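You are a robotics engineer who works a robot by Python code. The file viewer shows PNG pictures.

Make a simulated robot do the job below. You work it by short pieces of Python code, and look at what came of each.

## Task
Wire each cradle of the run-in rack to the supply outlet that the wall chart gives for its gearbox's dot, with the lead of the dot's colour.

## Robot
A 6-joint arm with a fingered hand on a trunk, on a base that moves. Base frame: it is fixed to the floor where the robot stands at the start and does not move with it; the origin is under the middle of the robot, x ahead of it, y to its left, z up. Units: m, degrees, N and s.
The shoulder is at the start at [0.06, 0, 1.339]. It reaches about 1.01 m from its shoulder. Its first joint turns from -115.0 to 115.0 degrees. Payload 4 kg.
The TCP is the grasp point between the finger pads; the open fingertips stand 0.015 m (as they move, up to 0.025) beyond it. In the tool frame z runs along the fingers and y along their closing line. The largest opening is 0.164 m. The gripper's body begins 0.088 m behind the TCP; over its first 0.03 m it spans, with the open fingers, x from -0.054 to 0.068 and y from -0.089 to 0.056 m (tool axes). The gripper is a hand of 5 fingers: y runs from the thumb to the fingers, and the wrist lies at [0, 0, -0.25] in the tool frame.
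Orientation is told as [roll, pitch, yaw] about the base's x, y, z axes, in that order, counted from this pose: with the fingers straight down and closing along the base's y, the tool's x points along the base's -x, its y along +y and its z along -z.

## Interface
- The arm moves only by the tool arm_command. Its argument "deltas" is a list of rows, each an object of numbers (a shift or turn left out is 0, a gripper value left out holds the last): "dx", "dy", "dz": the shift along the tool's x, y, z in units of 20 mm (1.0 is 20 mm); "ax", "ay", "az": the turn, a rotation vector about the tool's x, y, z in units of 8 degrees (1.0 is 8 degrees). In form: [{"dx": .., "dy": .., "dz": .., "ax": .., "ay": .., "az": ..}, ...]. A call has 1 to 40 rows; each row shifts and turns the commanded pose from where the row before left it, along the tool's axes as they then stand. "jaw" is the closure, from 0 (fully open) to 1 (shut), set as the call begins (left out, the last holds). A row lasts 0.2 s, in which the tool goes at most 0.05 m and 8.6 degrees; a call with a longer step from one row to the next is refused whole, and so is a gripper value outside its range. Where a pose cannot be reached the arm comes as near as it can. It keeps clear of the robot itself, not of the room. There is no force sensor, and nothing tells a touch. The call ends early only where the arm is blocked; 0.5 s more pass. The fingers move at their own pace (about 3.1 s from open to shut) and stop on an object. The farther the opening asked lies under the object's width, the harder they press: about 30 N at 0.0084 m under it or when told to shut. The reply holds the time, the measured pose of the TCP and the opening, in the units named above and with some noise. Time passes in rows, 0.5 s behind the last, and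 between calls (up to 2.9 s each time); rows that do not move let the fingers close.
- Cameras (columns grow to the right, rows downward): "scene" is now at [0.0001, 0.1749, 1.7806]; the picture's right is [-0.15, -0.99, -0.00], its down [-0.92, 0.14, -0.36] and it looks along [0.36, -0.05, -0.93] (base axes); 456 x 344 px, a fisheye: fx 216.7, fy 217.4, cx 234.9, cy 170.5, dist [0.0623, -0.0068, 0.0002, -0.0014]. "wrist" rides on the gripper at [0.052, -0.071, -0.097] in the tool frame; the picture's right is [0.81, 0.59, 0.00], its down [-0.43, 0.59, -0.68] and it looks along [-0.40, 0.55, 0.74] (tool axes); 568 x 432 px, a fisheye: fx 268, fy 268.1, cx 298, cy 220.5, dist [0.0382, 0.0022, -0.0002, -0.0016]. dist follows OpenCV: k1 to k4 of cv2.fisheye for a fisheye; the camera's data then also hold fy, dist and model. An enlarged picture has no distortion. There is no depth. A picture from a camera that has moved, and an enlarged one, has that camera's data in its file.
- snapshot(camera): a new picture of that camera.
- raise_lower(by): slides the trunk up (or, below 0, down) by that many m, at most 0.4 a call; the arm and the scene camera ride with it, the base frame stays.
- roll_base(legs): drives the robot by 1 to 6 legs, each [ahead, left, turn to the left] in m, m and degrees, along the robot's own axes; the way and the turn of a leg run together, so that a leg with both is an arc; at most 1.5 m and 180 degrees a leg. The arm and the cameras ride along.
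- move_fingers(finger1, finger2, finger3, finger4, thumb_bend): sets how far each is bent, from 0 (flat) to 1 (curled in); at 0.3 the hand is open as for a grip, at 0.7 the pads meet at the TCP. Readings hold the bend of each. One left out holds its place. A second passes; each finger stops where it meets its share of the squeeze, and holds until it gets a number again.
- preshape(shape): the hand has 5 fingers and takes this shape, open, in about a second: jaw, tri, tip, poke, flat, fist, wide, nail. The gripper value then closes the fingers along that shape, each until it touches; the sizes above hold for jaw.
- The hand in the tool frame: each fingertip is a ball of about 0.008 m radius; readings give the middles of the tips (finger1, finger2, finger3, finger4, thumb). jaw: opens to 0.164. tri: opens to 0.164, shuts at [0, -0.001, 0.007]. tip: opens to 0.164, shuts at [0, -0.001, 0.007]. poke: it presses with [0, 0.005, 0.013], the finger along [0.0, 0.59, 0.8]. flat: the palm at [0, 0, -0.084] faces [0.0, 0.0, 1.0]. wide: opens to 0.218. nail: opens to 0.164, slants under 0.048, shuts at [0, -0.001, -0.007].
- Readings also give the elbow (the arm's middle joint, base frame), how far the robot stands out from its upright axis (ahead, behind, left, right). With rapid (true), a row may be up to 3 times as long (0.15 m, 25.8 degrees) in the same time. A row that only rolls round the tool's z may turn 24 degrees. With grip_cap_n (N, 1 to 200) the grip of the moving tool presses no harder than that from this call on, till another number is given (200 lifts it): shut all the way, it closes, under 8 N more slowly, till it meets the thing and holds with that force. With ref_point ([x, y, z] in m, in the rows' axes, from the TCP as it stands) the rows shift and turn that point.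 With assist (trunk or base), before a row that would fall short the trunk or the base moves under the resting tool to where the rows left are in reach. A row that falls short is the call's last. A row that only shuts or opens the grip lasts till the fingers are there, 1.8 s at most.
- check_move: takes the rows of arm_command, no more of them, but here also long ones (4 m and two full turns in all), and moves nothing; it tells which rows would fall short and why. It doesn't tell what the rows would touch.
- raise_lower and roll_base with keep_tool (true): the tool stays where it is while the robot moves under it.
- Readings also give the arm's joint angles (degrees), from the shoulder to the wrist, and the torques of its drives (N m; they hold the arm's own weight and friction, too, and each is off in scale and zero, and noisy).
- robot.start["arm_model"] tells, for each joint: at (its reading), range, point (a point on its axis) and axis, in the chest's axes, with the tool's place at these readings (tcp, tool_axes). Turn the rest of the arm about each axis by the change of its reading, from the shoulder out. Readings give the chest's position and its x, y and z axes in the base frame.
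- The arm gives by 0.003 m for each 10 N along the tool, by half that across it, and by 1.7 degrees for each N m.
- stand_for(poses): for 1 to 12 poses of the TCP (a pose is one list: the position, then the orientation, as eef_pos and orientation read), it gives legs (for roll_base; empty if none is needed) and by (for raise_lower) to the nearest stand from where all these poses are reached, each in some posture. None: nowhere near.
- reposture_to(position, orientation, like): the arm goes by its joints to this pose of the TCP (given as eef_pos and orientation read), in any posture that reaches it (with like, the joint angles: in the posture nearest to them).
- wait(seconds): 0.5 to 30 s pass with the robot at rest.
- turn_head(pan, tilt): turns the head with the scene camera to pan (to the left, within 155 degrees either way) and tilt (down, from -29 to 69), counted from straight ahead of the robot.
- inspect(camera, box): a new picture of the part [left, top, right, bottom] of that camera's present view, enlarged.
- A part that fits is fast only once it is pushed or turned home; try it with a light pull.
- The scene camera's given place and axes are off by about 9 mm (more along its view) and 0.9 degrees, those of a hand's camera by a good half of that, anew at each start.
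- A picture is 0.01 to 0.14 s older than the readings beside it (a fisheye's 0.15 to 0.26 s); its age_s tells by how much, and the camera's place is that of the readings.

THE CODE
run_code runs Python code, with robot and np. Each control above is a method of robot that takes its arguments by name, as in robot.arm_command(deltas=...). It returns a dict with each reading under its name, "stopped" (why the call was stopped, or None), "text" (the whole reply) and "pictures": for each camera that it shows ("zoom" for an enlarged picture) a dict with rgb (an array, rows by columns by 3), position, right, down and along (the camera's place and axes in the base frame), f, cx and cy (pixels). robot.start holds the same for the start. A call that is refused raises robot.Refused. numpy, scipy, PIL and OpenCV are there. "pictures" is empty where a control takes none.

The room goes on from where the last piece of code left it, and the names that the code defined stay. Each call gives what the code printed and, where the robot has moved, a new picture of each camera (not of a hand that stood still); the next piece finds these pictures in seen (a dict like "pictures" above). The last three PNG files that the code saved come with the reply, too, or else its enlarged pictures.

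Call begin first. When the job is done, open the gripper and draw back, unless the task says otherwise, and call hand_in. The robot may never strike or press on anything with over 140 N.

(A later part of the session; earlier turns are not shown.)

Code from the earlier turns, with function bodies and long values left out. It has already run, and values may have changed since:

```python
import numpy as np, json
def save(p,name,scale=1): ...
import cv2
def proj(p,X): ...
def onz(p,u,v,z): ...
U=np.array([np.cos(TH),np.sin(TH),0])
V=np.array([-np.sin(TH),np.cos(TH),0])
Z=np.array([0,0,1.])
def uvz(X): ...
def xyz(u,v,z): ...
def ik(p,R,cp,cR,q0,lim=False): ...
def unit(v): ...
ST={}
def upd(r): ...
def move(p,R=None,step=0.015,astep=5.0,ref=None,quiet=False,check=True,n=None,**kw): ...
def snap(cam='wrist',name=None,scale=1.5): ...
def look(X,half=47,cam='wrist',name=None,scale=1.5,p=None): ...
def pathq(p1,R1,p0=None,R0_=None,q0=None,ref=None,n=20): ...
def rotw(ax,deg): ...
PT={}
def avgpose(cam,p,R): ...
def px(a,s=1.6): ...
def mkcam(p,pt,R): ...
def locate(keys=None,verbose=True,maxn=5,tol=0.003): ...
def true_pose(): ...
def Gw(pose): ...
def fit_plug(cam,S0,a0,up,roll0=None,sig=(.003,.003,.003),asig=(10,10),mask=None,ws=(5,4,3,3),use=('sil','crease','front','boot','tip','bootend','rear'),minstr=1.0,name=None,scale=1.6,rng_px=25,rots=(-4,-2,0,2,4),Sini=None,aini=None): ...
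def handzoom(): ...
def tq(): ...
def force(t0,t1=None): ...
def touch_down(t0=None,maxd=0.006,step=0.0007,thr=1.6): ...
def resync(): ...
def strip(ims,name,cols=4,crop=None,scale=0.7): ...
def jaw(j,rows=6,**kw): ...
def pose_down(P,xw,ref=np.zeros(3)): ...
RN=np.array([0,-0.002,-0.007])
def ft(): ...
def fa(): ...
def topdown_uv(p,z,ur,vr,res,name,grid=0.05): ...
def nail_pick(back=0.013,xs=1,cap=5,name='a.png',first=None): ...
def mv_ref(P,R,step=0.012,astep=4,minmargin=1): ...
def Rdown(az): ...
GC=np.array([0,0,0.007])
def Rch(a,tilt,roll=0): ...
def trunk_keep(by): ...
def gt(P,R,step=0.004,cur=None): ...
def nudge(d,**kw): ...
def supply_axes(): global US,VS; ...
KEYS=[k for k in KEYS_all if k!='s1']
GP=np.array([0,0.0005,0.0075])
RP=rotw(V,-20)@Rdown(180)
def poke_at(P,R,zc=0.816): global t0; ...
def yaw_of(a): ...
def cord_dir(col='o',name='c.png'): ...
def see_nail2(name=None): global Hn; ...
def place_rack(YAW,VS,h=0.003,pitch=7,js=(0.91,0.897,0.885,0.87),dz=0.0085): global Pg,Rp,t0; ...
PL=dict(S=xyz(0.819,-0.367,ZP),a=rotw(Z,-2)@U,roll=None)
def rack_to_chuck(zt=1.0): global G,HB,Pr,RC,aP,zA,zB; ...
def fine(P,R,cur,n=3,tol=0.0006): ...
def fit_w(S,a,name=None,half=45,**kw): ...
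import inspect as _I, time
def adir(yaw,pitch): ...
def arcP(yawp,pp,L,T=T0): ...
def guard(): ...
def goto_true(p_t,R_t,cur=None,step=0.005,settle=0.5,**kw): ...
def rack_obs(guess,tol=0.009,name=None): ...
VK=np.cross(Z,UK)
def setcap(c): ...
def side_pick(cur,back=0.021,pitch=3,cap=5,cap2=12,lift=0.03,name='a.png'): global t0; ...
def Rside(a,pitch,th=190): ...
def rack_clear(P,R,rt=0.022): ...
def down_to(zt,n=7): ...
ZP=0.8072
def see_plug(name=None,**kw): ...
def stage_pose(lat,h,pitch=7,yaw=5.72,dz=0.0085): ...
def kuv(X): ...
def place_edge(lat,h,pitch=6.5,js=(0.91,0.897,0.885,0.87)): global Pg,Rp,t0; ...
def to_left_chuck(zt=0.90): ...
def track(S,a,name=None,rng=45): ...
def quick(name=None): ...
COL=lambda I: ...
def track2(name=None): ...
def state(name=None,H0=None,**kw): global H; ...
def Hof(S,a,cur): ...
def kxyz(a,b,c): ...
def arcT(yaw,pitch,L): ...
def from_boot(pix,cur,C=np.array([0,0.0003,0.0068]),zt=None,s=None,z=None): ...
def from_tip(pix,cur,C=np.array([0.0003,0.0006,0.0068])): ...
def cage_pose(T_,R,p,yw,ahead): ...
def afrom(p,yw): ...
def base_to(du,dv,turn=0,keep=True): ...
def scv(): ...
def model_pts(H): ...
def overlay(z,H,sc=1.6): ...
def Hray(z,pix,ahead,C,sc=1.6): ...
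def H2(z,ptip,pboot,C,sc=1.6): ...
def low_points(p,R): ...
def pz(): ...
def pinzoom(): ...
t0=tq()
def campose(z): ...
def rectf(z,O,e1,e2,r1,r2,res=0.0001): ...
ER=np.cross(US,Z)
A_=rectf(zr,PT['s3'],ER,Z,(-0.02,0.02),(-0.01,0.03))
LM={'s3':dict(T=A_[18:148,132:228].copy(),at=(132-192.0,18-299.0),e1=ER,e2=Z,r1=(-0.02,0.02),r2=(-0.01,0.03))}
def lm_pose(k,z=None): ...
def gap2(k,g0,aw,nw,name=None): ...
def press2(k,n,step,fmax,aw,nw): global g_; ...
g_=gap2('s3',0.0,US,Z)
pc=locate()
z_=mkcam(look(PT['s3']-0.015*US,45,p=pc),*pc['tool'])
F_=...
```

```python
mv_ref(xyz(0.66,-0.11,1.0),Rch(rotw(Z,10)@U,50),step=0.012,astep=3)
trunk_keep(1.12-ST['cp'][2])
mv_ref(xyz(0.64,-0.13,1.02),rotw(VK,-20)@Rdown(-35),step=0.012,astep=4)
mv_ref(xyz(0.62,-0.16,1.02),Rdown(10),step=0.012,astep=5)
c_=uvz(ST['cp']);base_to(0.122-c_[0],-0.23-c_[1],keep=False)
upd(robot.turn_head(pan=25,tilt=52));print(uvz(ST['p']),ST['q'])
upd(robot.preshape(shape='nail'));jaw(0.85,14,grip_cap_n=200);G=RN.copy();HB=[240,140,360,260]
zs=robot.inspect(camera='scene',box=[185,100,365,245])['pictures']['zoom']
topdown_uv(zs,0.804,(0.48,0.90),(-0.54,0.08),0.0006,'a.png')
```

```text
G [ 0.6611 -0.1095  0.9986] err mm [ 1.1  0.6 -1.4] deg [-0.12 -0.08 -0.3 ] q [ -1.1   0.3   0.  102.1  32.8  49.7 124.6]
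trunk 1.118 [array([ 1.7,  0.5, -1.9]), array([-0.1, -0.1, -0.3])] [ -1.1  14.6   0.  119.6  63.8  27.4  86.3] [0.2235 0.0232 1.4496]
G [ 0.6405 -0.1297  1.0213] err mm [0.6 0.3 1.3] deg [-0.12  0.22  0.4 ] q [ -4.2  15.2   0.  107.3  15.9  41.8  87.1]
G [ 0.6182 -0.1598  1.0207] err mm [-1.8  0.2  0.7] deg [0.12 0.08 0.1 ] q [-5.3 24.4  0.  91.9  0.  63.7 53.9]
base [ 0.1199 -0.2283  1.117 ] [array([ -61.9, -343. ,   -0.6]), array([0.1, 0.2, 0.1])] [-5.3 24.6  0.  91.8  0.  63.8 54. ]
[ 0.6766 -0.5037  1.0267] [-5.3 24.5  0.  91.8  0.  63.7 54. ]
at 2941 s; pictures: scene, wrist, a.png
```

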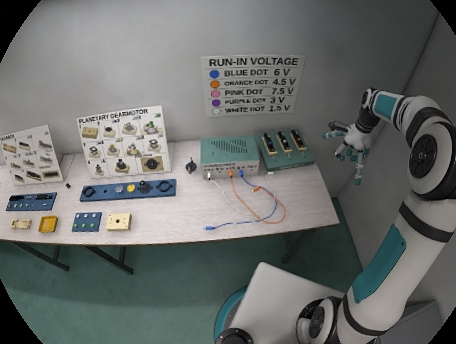

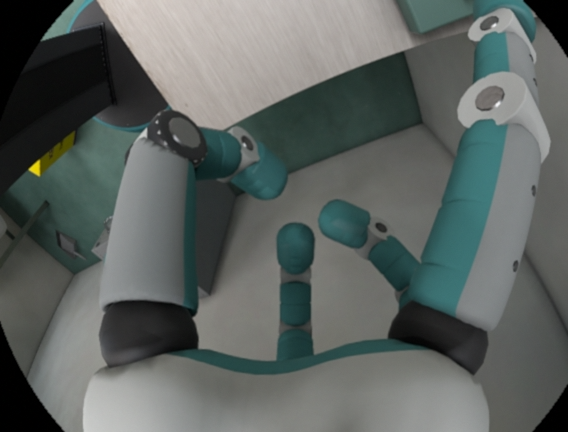

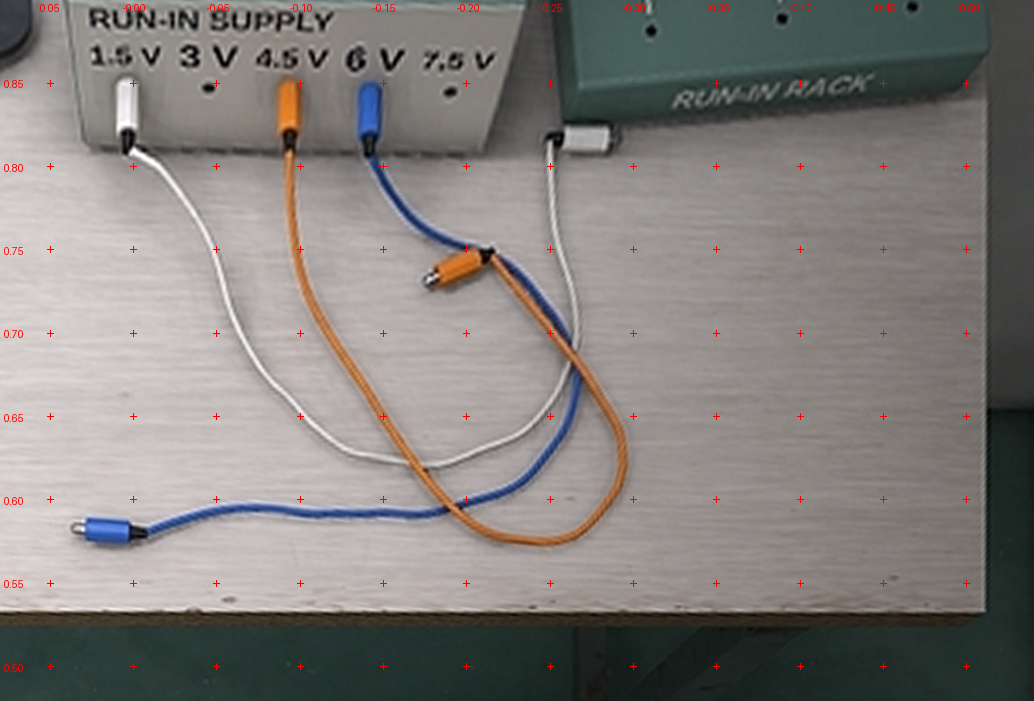

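```python
jaw(0.6,8)
mv_ref(xyz(0.66,-0.25,0.95),Rdown(130),step=0.015,astep=6);upd(robot.wait(seconds=0.6))
pc=locate();save(pc,'a.png',1.5)
z_=mkcam(look(xyz(0.71,-0.22,0.805),85,p=pc),*pc['tool'])
topdown_uv(z_,0.805,(0.63,0.80),(-0.32,-0.12),0.0002,'b.png',grid=0.02)
```

```text
G [ 0.6599 -0.2491  0.9498] err mm [-0.1  0.8 -0.2] deg [-0.22  0.02  0.2 ] q [-32.6  20.8   0.  110.9  -0.3  48.1 -38.6]
locate ['s5', 'r1', 'r2'] corr mm [-0.81 -0.24 -0.56] deg [-0.088  0.019  0.079] res 1.5
at 2949 s; pictures: scene, wrist, a.png, b.png
```

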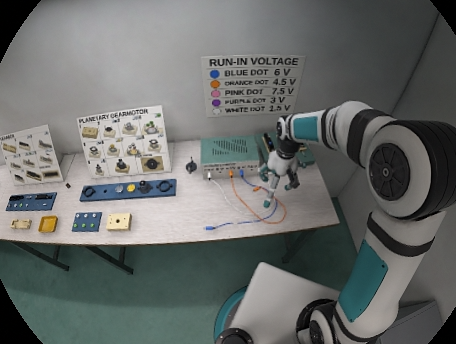

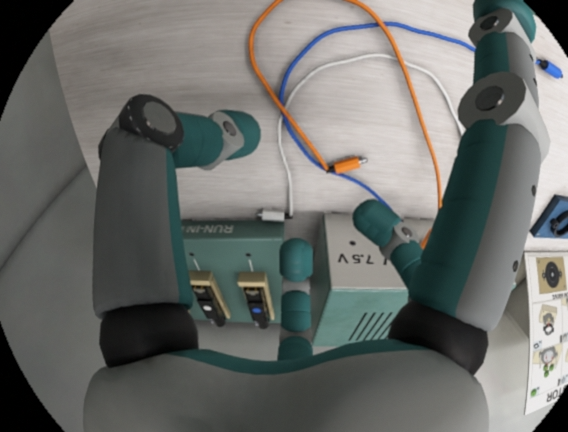

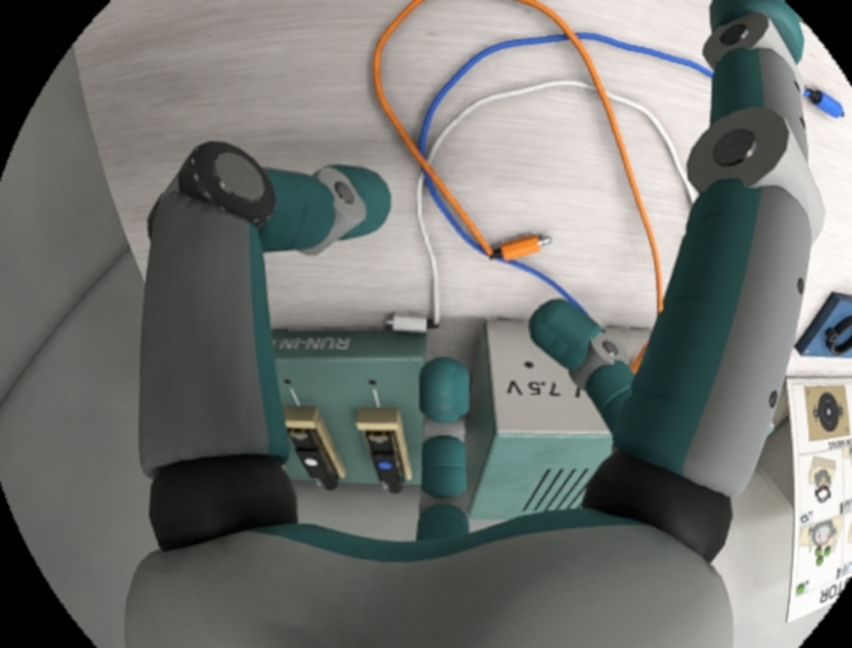

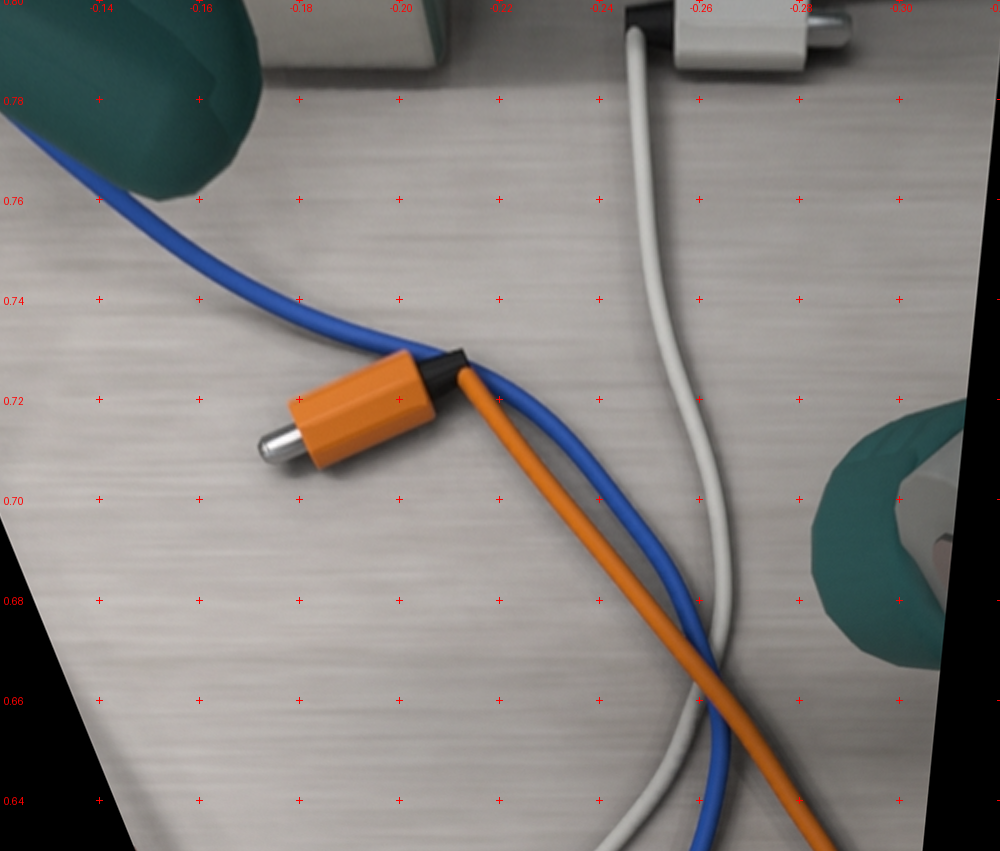

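```python
upd(robot.preshape(shape='poke'));upd(robot.wait(seconds=2.5));G=GP.copy()
mv_ref(xyz(0.70,-0.23,0.88),RP,step=0.012,astep=5);upd(robot.wait(seconds=0.5))
pc=locate();zA=mkcam(look(xyz(0.71,-0.22,0.807),55,p=pc,name='a.png'),*pc['tool'])
c_=proj(zA,xyz(0.7105,-0.2240,0.8085));print((np.array(c_)+.5)*1.5)
```

```text
G [ 0.7001 -0.23    0.8807] err mm [0.1 0.  0.8] deg [-0.23  0.19  0.2 ] q [-35.   22.9   0.  121.1  -5.4  16.2 -81.3]
locate ['s2', 'r1', 'r2'] corr mm [-0.68 -0.05 -0.75] deg [-0.006  0.015  0.06 ] res 1.1
[385.0723 443.6832]
at 2956 s; pictures: scene, wrist, a.png
```

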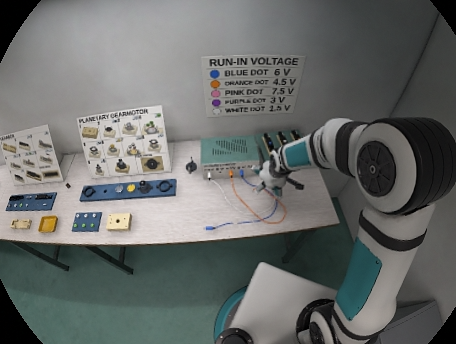

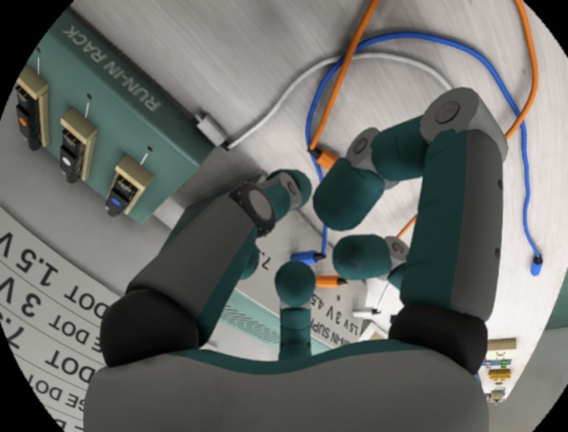

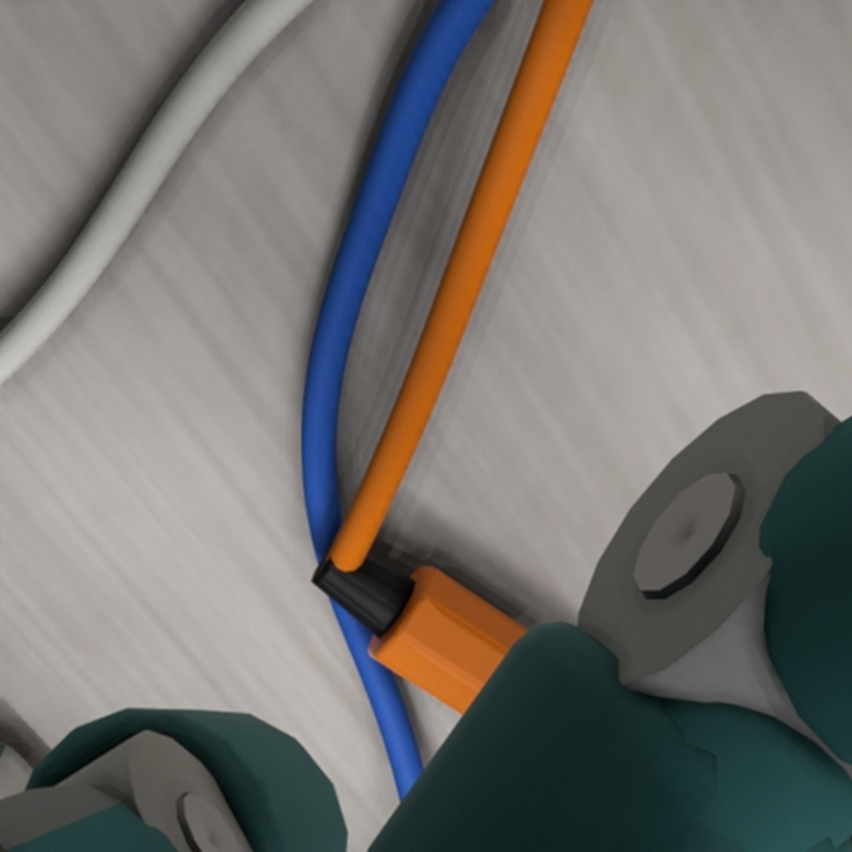

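```python
Pc=onz(zA,*px((410,420),1.5),0.8085);print(uvz(Pc))
poke_at(Pc,RP,zc=0.820)
ims=[snap()];d_=rotw(Z,150)@U
for i_ in range(3):
    move(ST['cp_']+0.015*d_,step=0.004,quiet=True);ims.append(snap());print(uvz(Gw(true_pose())),force(t0).round(1))
move(ST['cp_']+0.02*Z,step=0.005,quiet=True);mv_ref(xyz(0.66,-0.23,0.90),RP,step=0.012)
strip(ims,'a.png',cols=4,scale=0.75)
upd(robot.preshape(shape='nail'));jaw(0.6,10,grip_cap_n=200);G=RN.copy()
mv_ref(xyz(0.65,-0.23,0.95),Rdown(130),step=0.015,astep=6);upd(robot.wait(seconds=0.6))
pc=locate();z_=mkcam(look(xyz(0.68,-0.20,0.805),95,p=pc),*pc['tool'])
topdown_uv(z_,0.805,(0.59,0.77),(-0.31,-0.09),0.00022,'b.png',grid=0.02)
```

```text
[ 0.7066 -0.2251  0.8085]
G [ 0.7077 -0.2242  0.8388] err mm [ 1.2  0.9 -1.1] deg [-0.13  0.47 -0.1 ] q [-35.6  29.2   0.  119.4  -8.5  11.8 -77.5]
ring [ 705.2 -225.2  819.7] want [ 706.6 -225.1  820. ]
poke [ 0.7063 -0.2257  0.8121] [ 1.1 -1.5  2.1] 0.010000000000000002
[ 0.6932 -0.2183  0.8115] [ 0.4 -1.3  4.3]
[ 0.68   -0.2114  0.8112] [-0.2 -1.2  4.9]
[ 0.6673 -0.2023  0.8115] [ 1.4 -1.9  4.7]
G [ 0.6598 -0.2291  0.9003] err mm [-0.2  0.9  0.3] deg [ 0.08 -0.35  0.07] q [-35.2  15.6   0.  128.5  -4.4  15.7 -81.8]
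G [ 0.6522 -0.2293  0.9501] err mm [2.2 0.7 0.1] deg [-0.09 -0.03 -0.2 ] q [-34.9  19.7   0.  112.4   0.   47.7 -36.2]
locate ['s5', 'r1'] corr mm [-1.46  0.48  0.35] deg [-0.017  0.008  0.005] res 0.9
at 2977 s; pictures: scene, wrist, a.png, b.png
```

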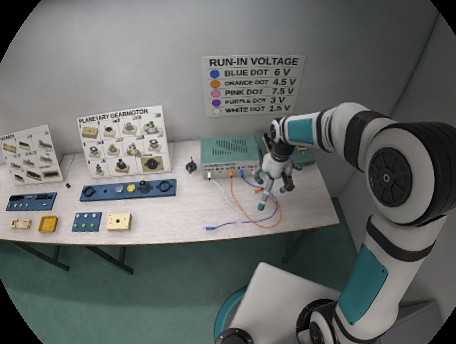

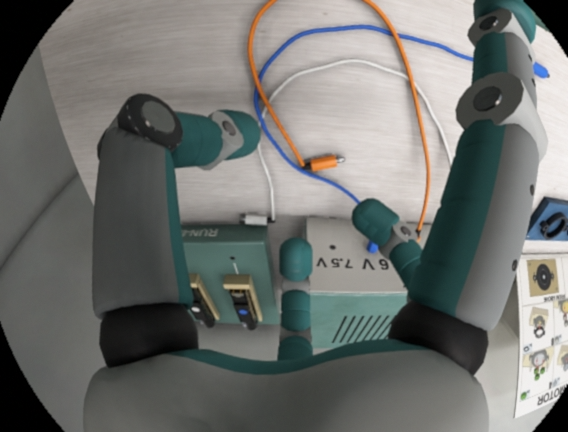

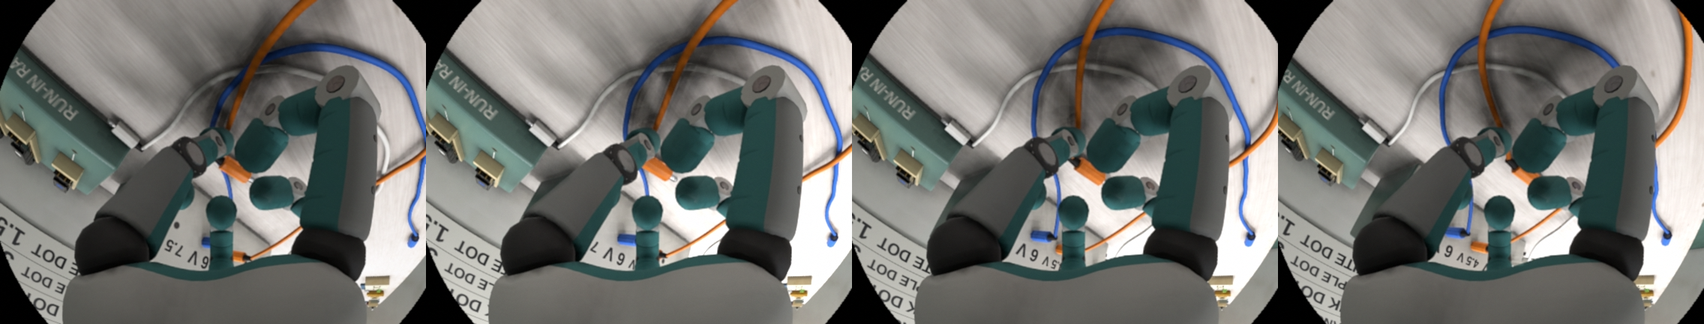

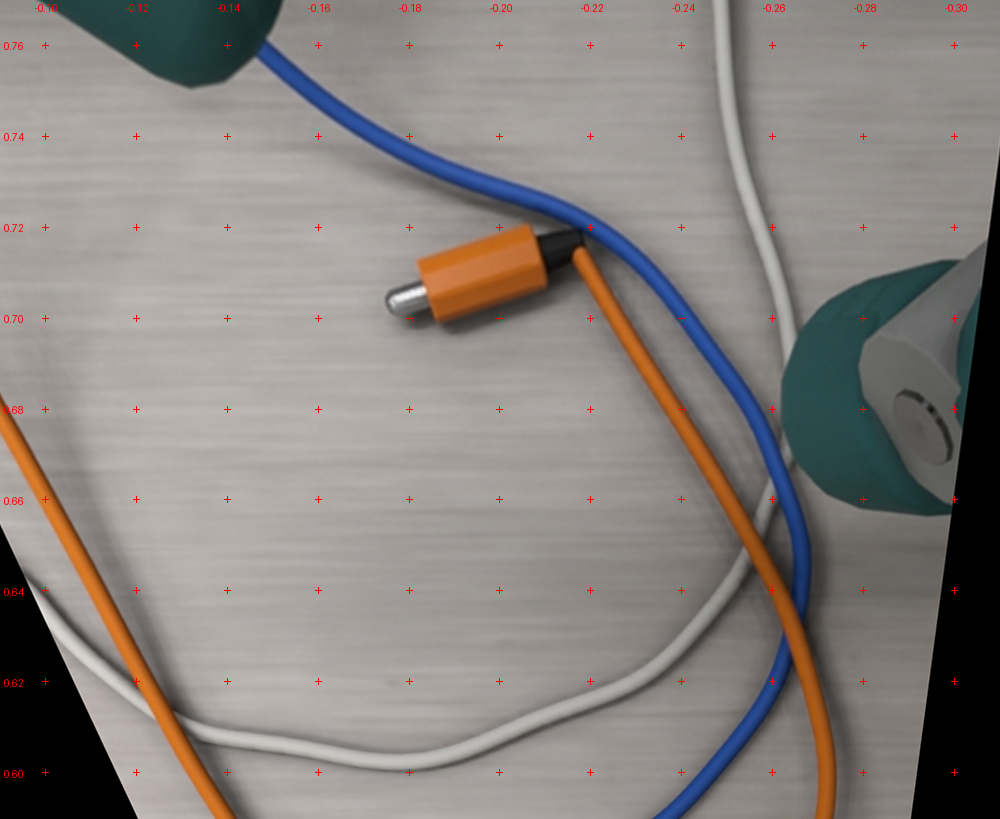

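```python
upd(robot.preshape(shape='poke'));upd(robot.wait(seconds=2.5));G=GP.copy()
E_=xyz(0.7165,-0.218,0.0)
def arcp(az,r=0.0415,z=0.8105): return E_+r*(rotw(Z,az)@U)+z*Z
mv_ref(arcp(89,z=0.85),RP,step=0.012,astep=5);upd(robot.wait(seconds=0.5))
cur=gt(arcp(89,z=0.825),RP,step=0.006);cur=gt(arcp(89),RP,step=0.003,cur=cur);t0=tq();ims=[snap()];P0_=ST['cp_'].copy()
for az_ in (100,112,124,136,146):
    move(P0_+arcp(az_,r=0.040)-arcp(89),step=0.003,quiet=True)
    if az_ in (112,136,146): ims.append(snap());print(force(t0).round(1))
move(ST['cp_']+0.02*Z+0.004*V,step=0.005,quiet=True);mv_ref(xyz(0.66,-0.20,0.90),RP,step=0.012)
strip(ims,'a.png',cols=4,scale=0.75)
upd(robot.preshape(shape='nail'));jaw(0.6,10,grip_cap_n=200);G=RN.copy()
mv_ref(xyz(0.65,-0.23,0.95),Rdown(130),step=0.015,astep=6);upd(robot.wait(seconds=0.6))
pc=locate();z_=mkcam(look(xyz(0.68,-0.20,0.805),95,p=pc),*pc['tool'])
topdown_uv(z_,0.806,(0.59,0.77),(-0.31,-0.09),0.00022,'b.png',grid=0.02)
```

```text
G [ 0.7176 -0.1746  0.8491] err mm [ 0.4  1.9 -0.8] deg [-0.11  0.25  0.13] q [-41.5  29.4   0.  116.4 -13.8  14.9 -67.2]
ring [ 718.  -177.   825.3] want [ 717.2 -176.5  825. ]
ring [ 718.2 -176.1  810.7] want [ 717.2 -176.5  810.5]
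[-0.7  0.1  1.4]
[-1.2 -0.1  3.4]
[-0.8 -0.5  3.3]
G [ 0.6609 -0.2002  0.9004] err mm [ 0.9 -0.2  0.5] deg [-0.06  0.13 -0.03] q [-39.5  16.1   0.  127.6  -9.9  16.7 -72.8]
G [ 0.6521 -0.2286  0.9503] err mm [2.1 1.4 0.3] deg [-0.07  0.19  0.1 ] q [-34.8  20.    0.  112.   -0.1  48.1 -36.3]
locate ['s5', 'r1'] corr mm [-0.42 -0.39 -0.  ] deg [-0.021  0.005  0.001] res 0.4
at 3004 s; pictures: scene, wrist, a.png, b.png
```

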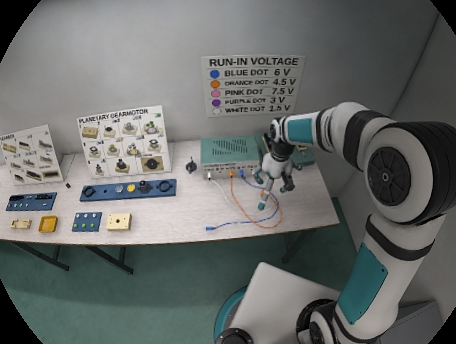

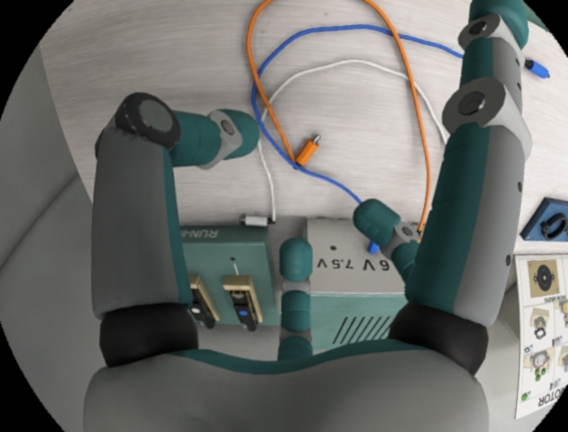

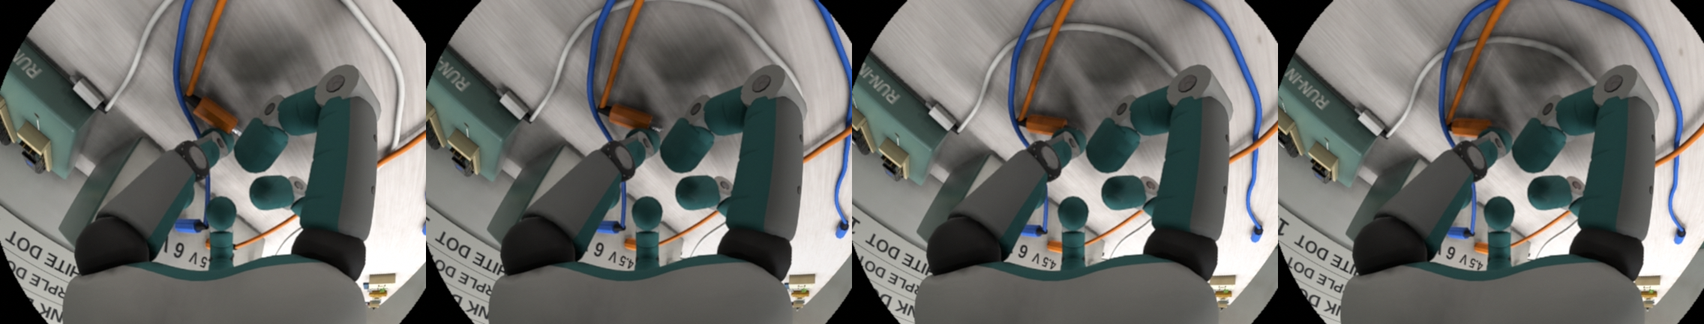

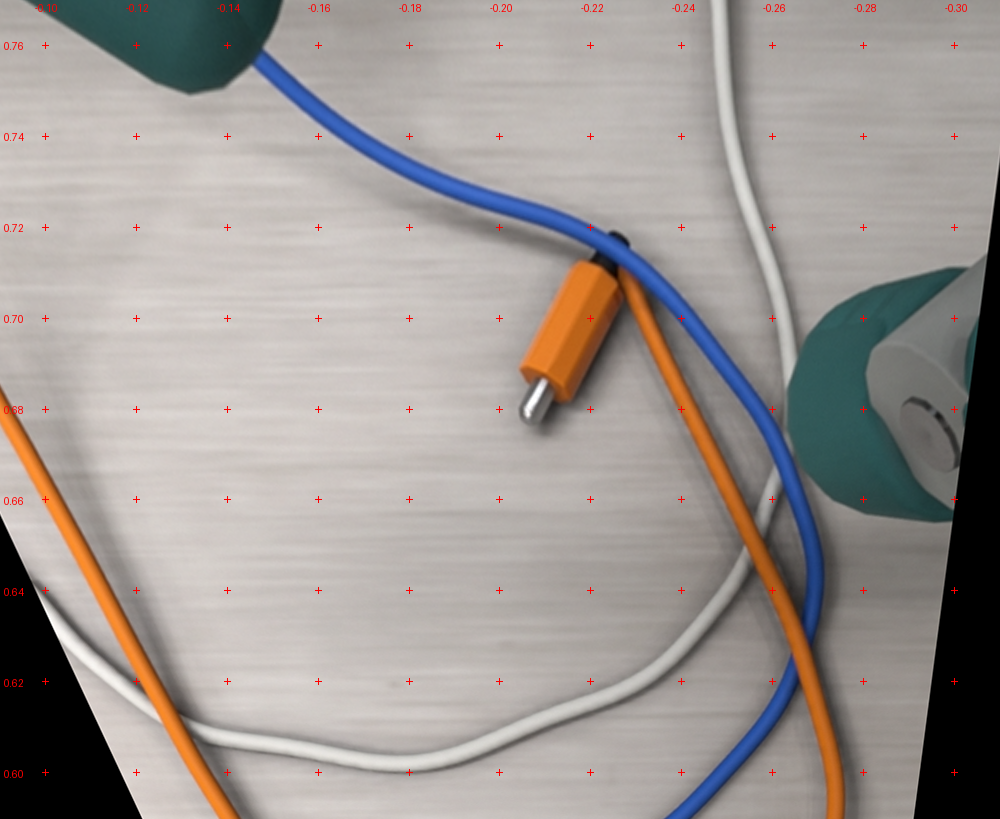

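```python
import time
p_=snap('wrist','a.png',1.5); p2_=snap('scene','b.png',2)
```

```text
at 3004 s; pictures: a.png, b.png
```

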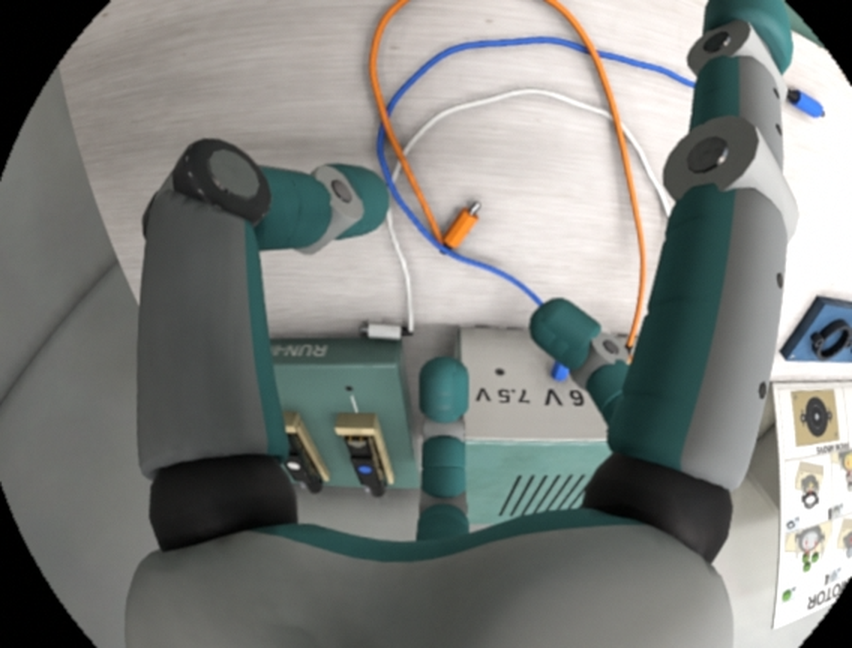

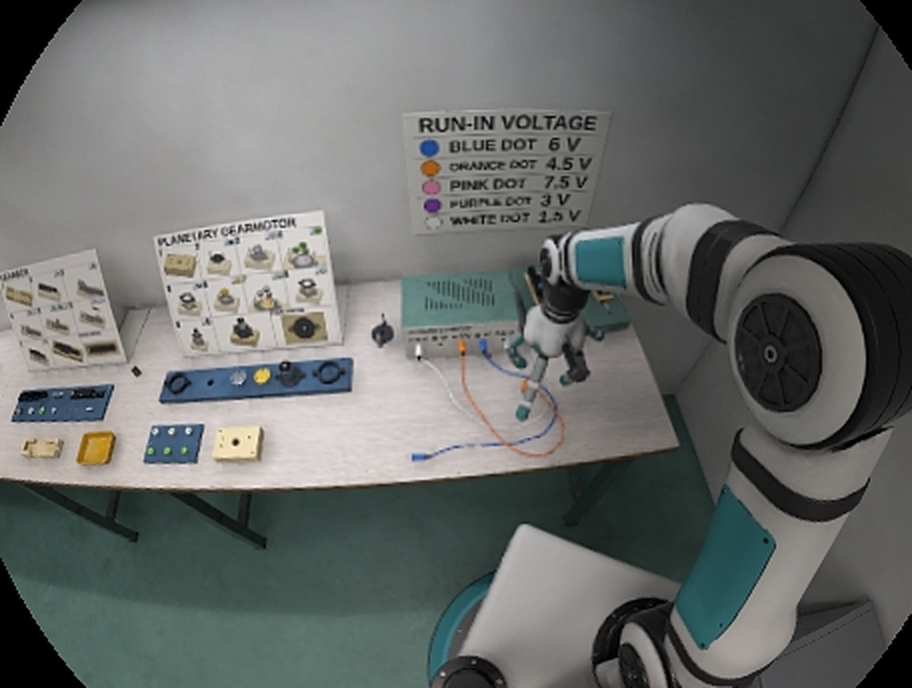

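```python
print(uvz(PL['S']),yaw_of(PL['a']),G,ST['q'])
z_=look(xyz(0.695,-0.215,ZP),45,name='a.png',scale=1.5)
```

```text
[ 0.8307 -0.4139  0.845 ] -19.391536302221457 [ 0.    -0.002 -0.007] [-34.8  20.    0.  112.   -0.1  48.1 -36.3]
at 3004 s; pictures: a.png
```

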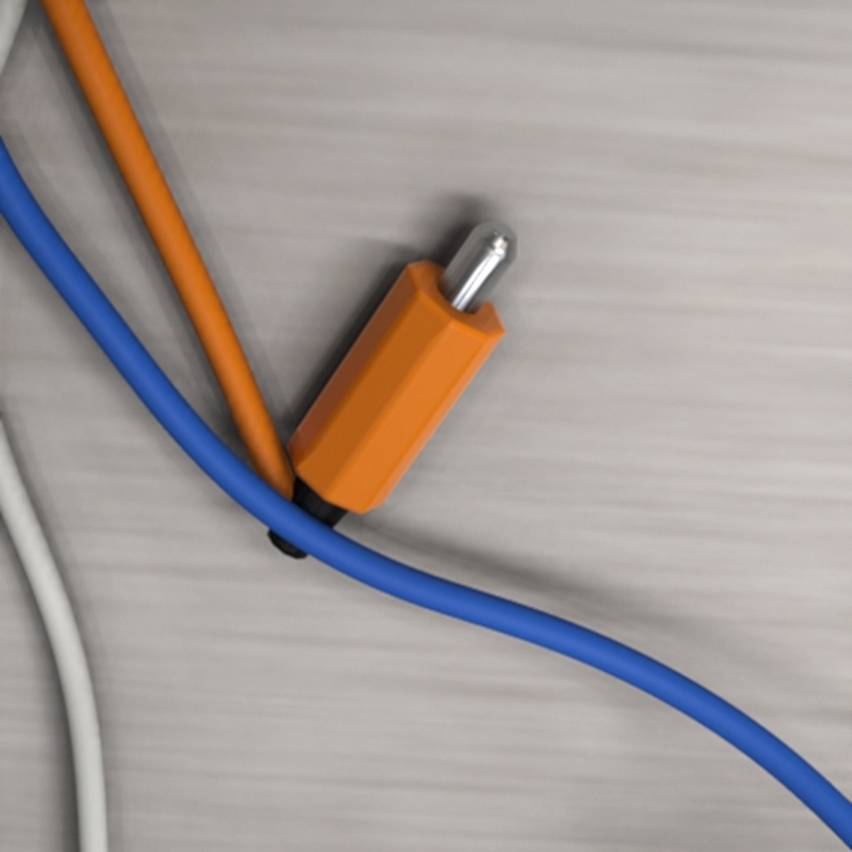

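```python
F_=fit_w(xyz(0.686,-0.211,ZP),rotw(Z,153)@U,'b.png',sig=(.004,.0003,.004),asig=(1.5,8),rng_px=45,rots=(-12,-8,-4,0,4,8,12))
PL.update(S=F_['S'],a=unit([F_['a'][0],F_['a'][1],0]),roll=None);print(yaw_of(PL['a']))
jaw(0.85,6,grip_cap_n=200);print(ft())
cur=nail_pick(0.011,xs=1,first=dict(rng_px=50,sig=(.003,.0005,.003),rots=(-6,-3,0,3,6)))
print(uvz(PL['S']),yaw_of(PL['a']))
```

```text
S [ 685.  -209.9  807.2] [-0.8907  0.4546  0.004 ] rear [ 708.1 -221.6  807.1] 37.9 68
152.9627316114278
[[12.0, 15.7, -7.0], [-12.8, 16.1, -8.8], [-0.4, -20.4, -7.7]]
G [ 0.6963 -0.2139  0.8425] err mm [1.4 0.9 0.3] deg [-0.13  0.29 -0.06] q [-36.3  36.9   0.  104.   -0.2  39.2 -57.8]
plug [ 0.6854 -0.2093  0.8072] [-0.89    0.4559  0.0071] score 35.7 52 [-0.12 -0.24  0.81] [0.4 0.1]
[ 0.6854 -0.2093  0.8072] 152.87408961195717
at 3009 s; pictures: scene, wrist, b.png, a.png
```

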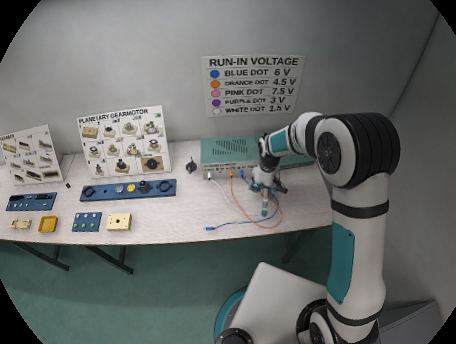

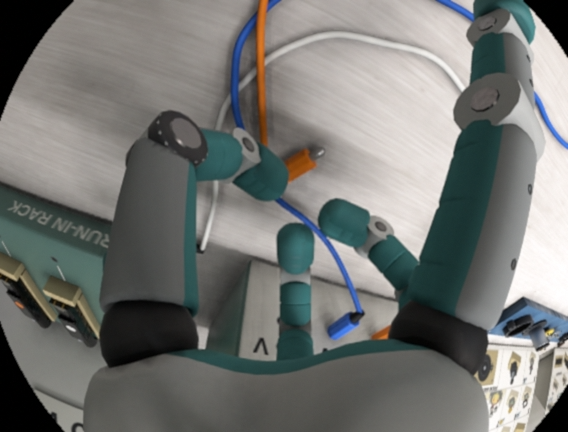

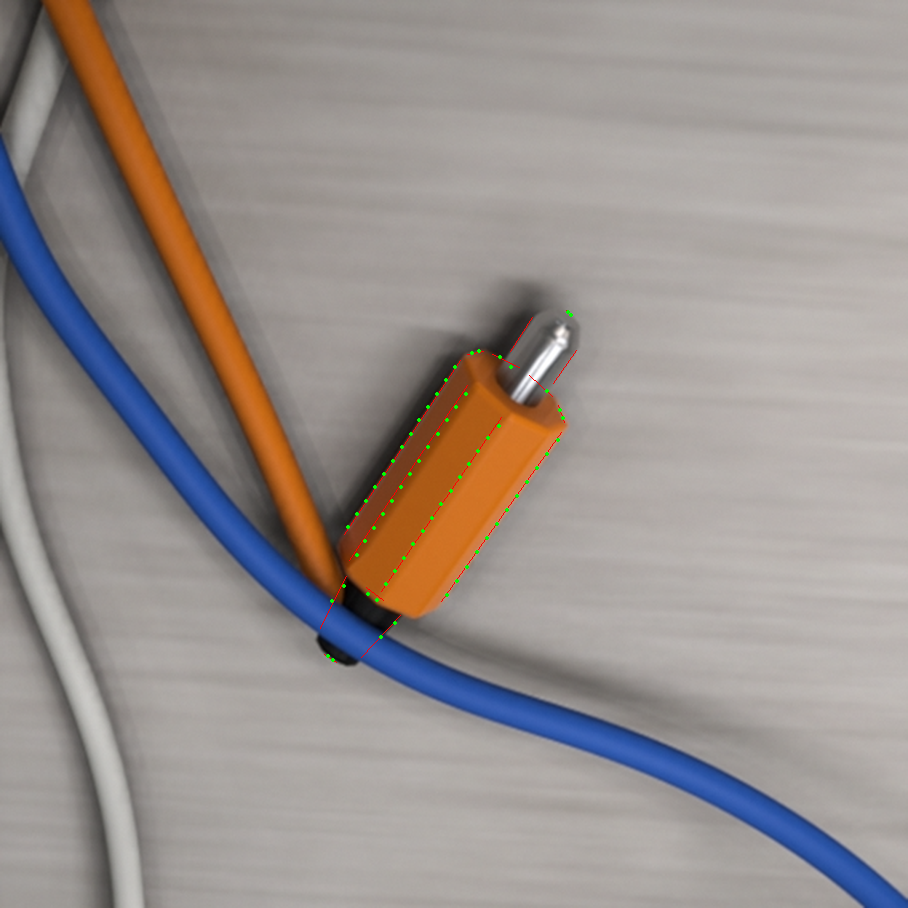

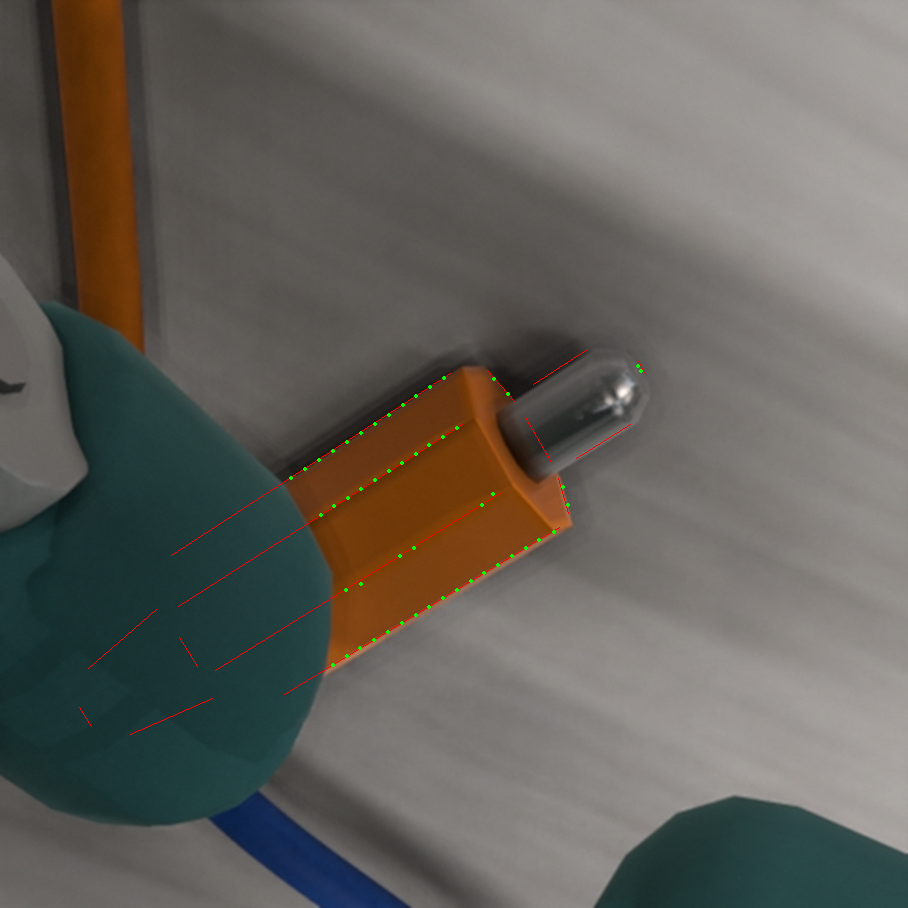

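```python
pc_=locate(verbose=False);z_=mkcam(look(PL['S']-0.01*PL['a'],60,p=pc_),*pc_['tool']);save(z_,'a.png',1.5)
I_=np.asarray(z_['rgb']).astype(float);m_=COL(I_)
n_=np.cross(Z,PL['a'])
for y_ in (20,80,140,200):
    xs_=np.nonzero(m_[y_])[0]
    if len(xs_):
        X_=onz(z_,xs_[:25].mean(),y_,0.805);print(y_,len(xs_),((X_-PL['S'])@PL['a']*1000).round(1),((X_-PL['S'])@n_*1000).round(1))
```

```text
20 36 -5.4 38.5
80 34 -9.3 33.1
140 33 -13.5 27.4
200 8 -16.4 20.1
at 3009 s; pictures: a.png
```

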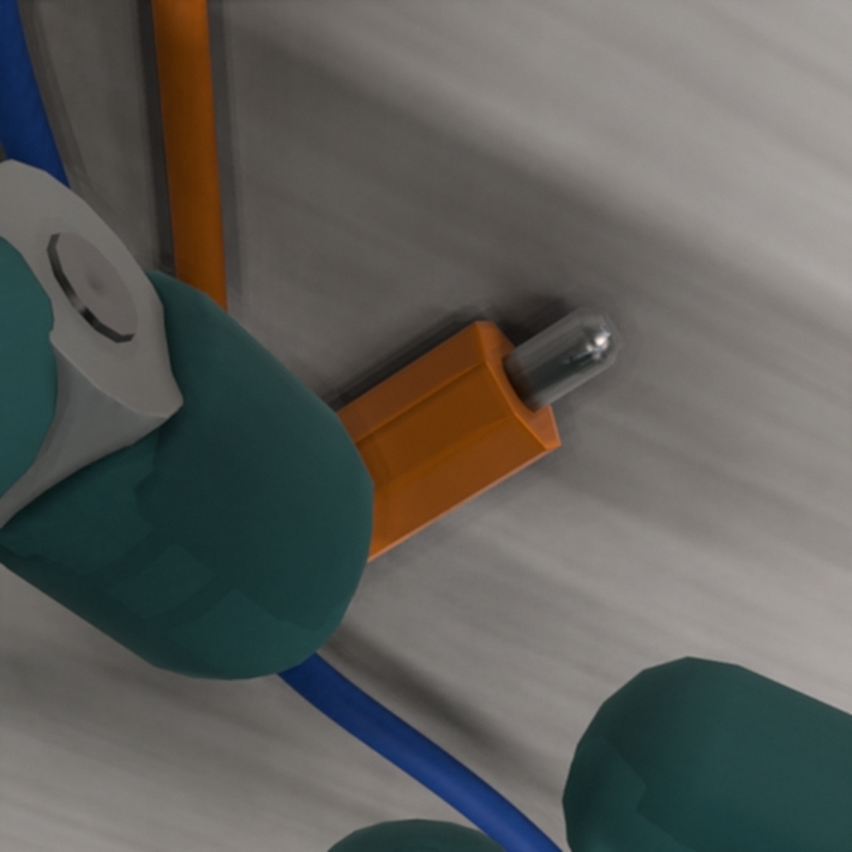

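```python
jaw(0.872,4);print(ft())
back_=0.011
goto_true(*pose_down(PL['S']-back_*PL['a']+0.016*Z,PL['a'],RN),cur,step=0.006,quiet=True)
cur=see_plug()
goto_true(*pose_down(PL['S']-back_*PL['a']+0.004*Z,PL['a'],RN),cur,step=0.005)
t0=tq();ok_=touch_down(t0,maxd=0.007,step=0.001,thr=1.8);ims_=[handzoom()]
jaw(1.0,5,grip_cap_n=5);upd(robot.wait(seconds=0.5));print(ST['r']['opening'],ft(),force(t0).round(1));ims_.append(handzoom())
move(ST['cp_']+0.007*Z,step=0.007,quiet=True);ims_.append(handzoom())
jaw(1.0,3,grip_cap_n=10);print(ST['r']['opening'],ft());ims_.append(handzoom());strip(ims_,'b.png')
```

```text
[[11.7, 14.4, -6.6], [-10.6, 15.0, -7.4], [0.1, -19.2, -6.9]]
plug [ 0.685  -0.2107  0.8072] [-0.8952  0.4453  0.0166] score 39.2 66 [-0.18  0.29 -1.66] [ 1.  -0.7]
G [ 0.695  -0.2147  0.8125] err mm [1.6 0.4 2. ] deg [ 0.16 -0.07  0.12] q [-36.1  40.4   0.  104.    0.4  35.4 -58.9]
1.0 cmd z 0.8095 [ 0.6947 -0.2154  0.8102] [ 0.  -0.  -0.2] [0.03 0.02 0.01]
2.0 cmd z 0.8085 [ 0.6948 -0.2157  0.8099] [-0.4  0.9  1.2] [ 0.99 -0.15 -0.06]
3.0 cmd z 0.8075 [ 0.6934 -0.2147  0.8087] [0.3 0.1 2. ] [ 1.26 -0.01  0.07]
0.0108 [[6.5, 9.7, -7.2], [-7.0, 11.8, -7.4], [0.2, -13.3, -8.7]] [-1.7 -1.2  5. ]
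0.0099 [[6.5, 10.0, -8.0], [-7.6, 11.0, -8.1], [0.2, -13.3, -8.7]]
at 3020 s; pictures: scene, wrist, b.png
```

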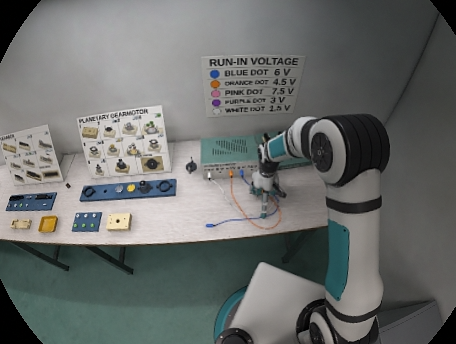

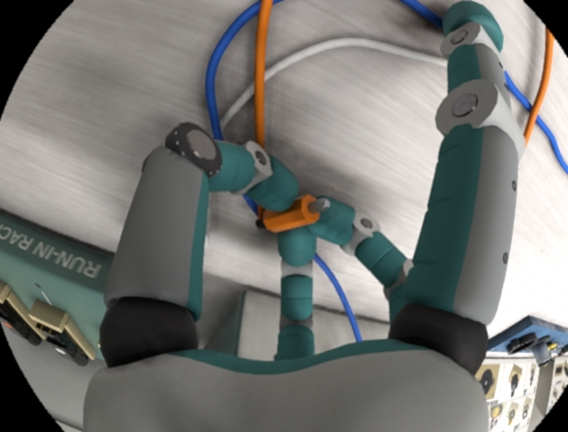

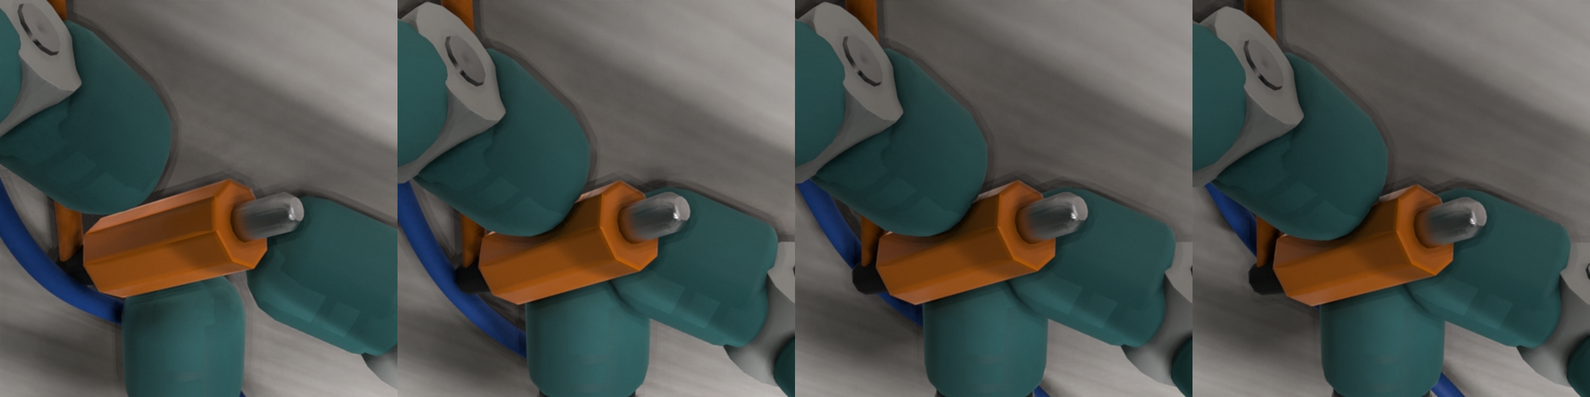

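```python
move(ST['cp_']+0.008*PL['a']+0.004*Z,step=0.006,quiet=True);move(ST['cp_']+0.03*Z,step=0.008)
print(ST['r']['opening'],ft())
Hn=dict(S=np.array([.011,-.002,-.005]),a=np.array([1.,0,0]));see_nail2('a.png')
Pg,Rp=stage_pose(0.008,0.0012,6.5);print(uvz(Pg),ik(Pg-Rp@G+0.05*Z,Rp) if False else pathq(Pg-Rp@G+0.05*Z,Rp,ref=G))
```

```text
G [ 0.6873 -0.2115  0.8488] err mm [1.1 0.  0.3] deg [-0.05  0.15  0.02] q [-36.7  35.2   0.  106.1   0.   38.7 -58. ]
0.0099 [[6.5, 10.0, -8.0], [-7.6, 11.0, -8.1], [0.2, -13.3, -8.7]]
in nail [ 13.    1.8 -10.5] [ 0.98   0.104 -0.172] 23.6 63
[ 0.8217 -0.3618  0.8469] {'q': array([-21.3264,  45.3652,   0.    ,  79.6057,   2.4873,  48.6802,  66.766 ]), 'margin': np.float64(32.31979718925131), 'j6': np.float64(38.88177933091149), 'jump': np.float64(6.926017662732079)}
at 3022 s; pictures: scene, wrist, a.png
```

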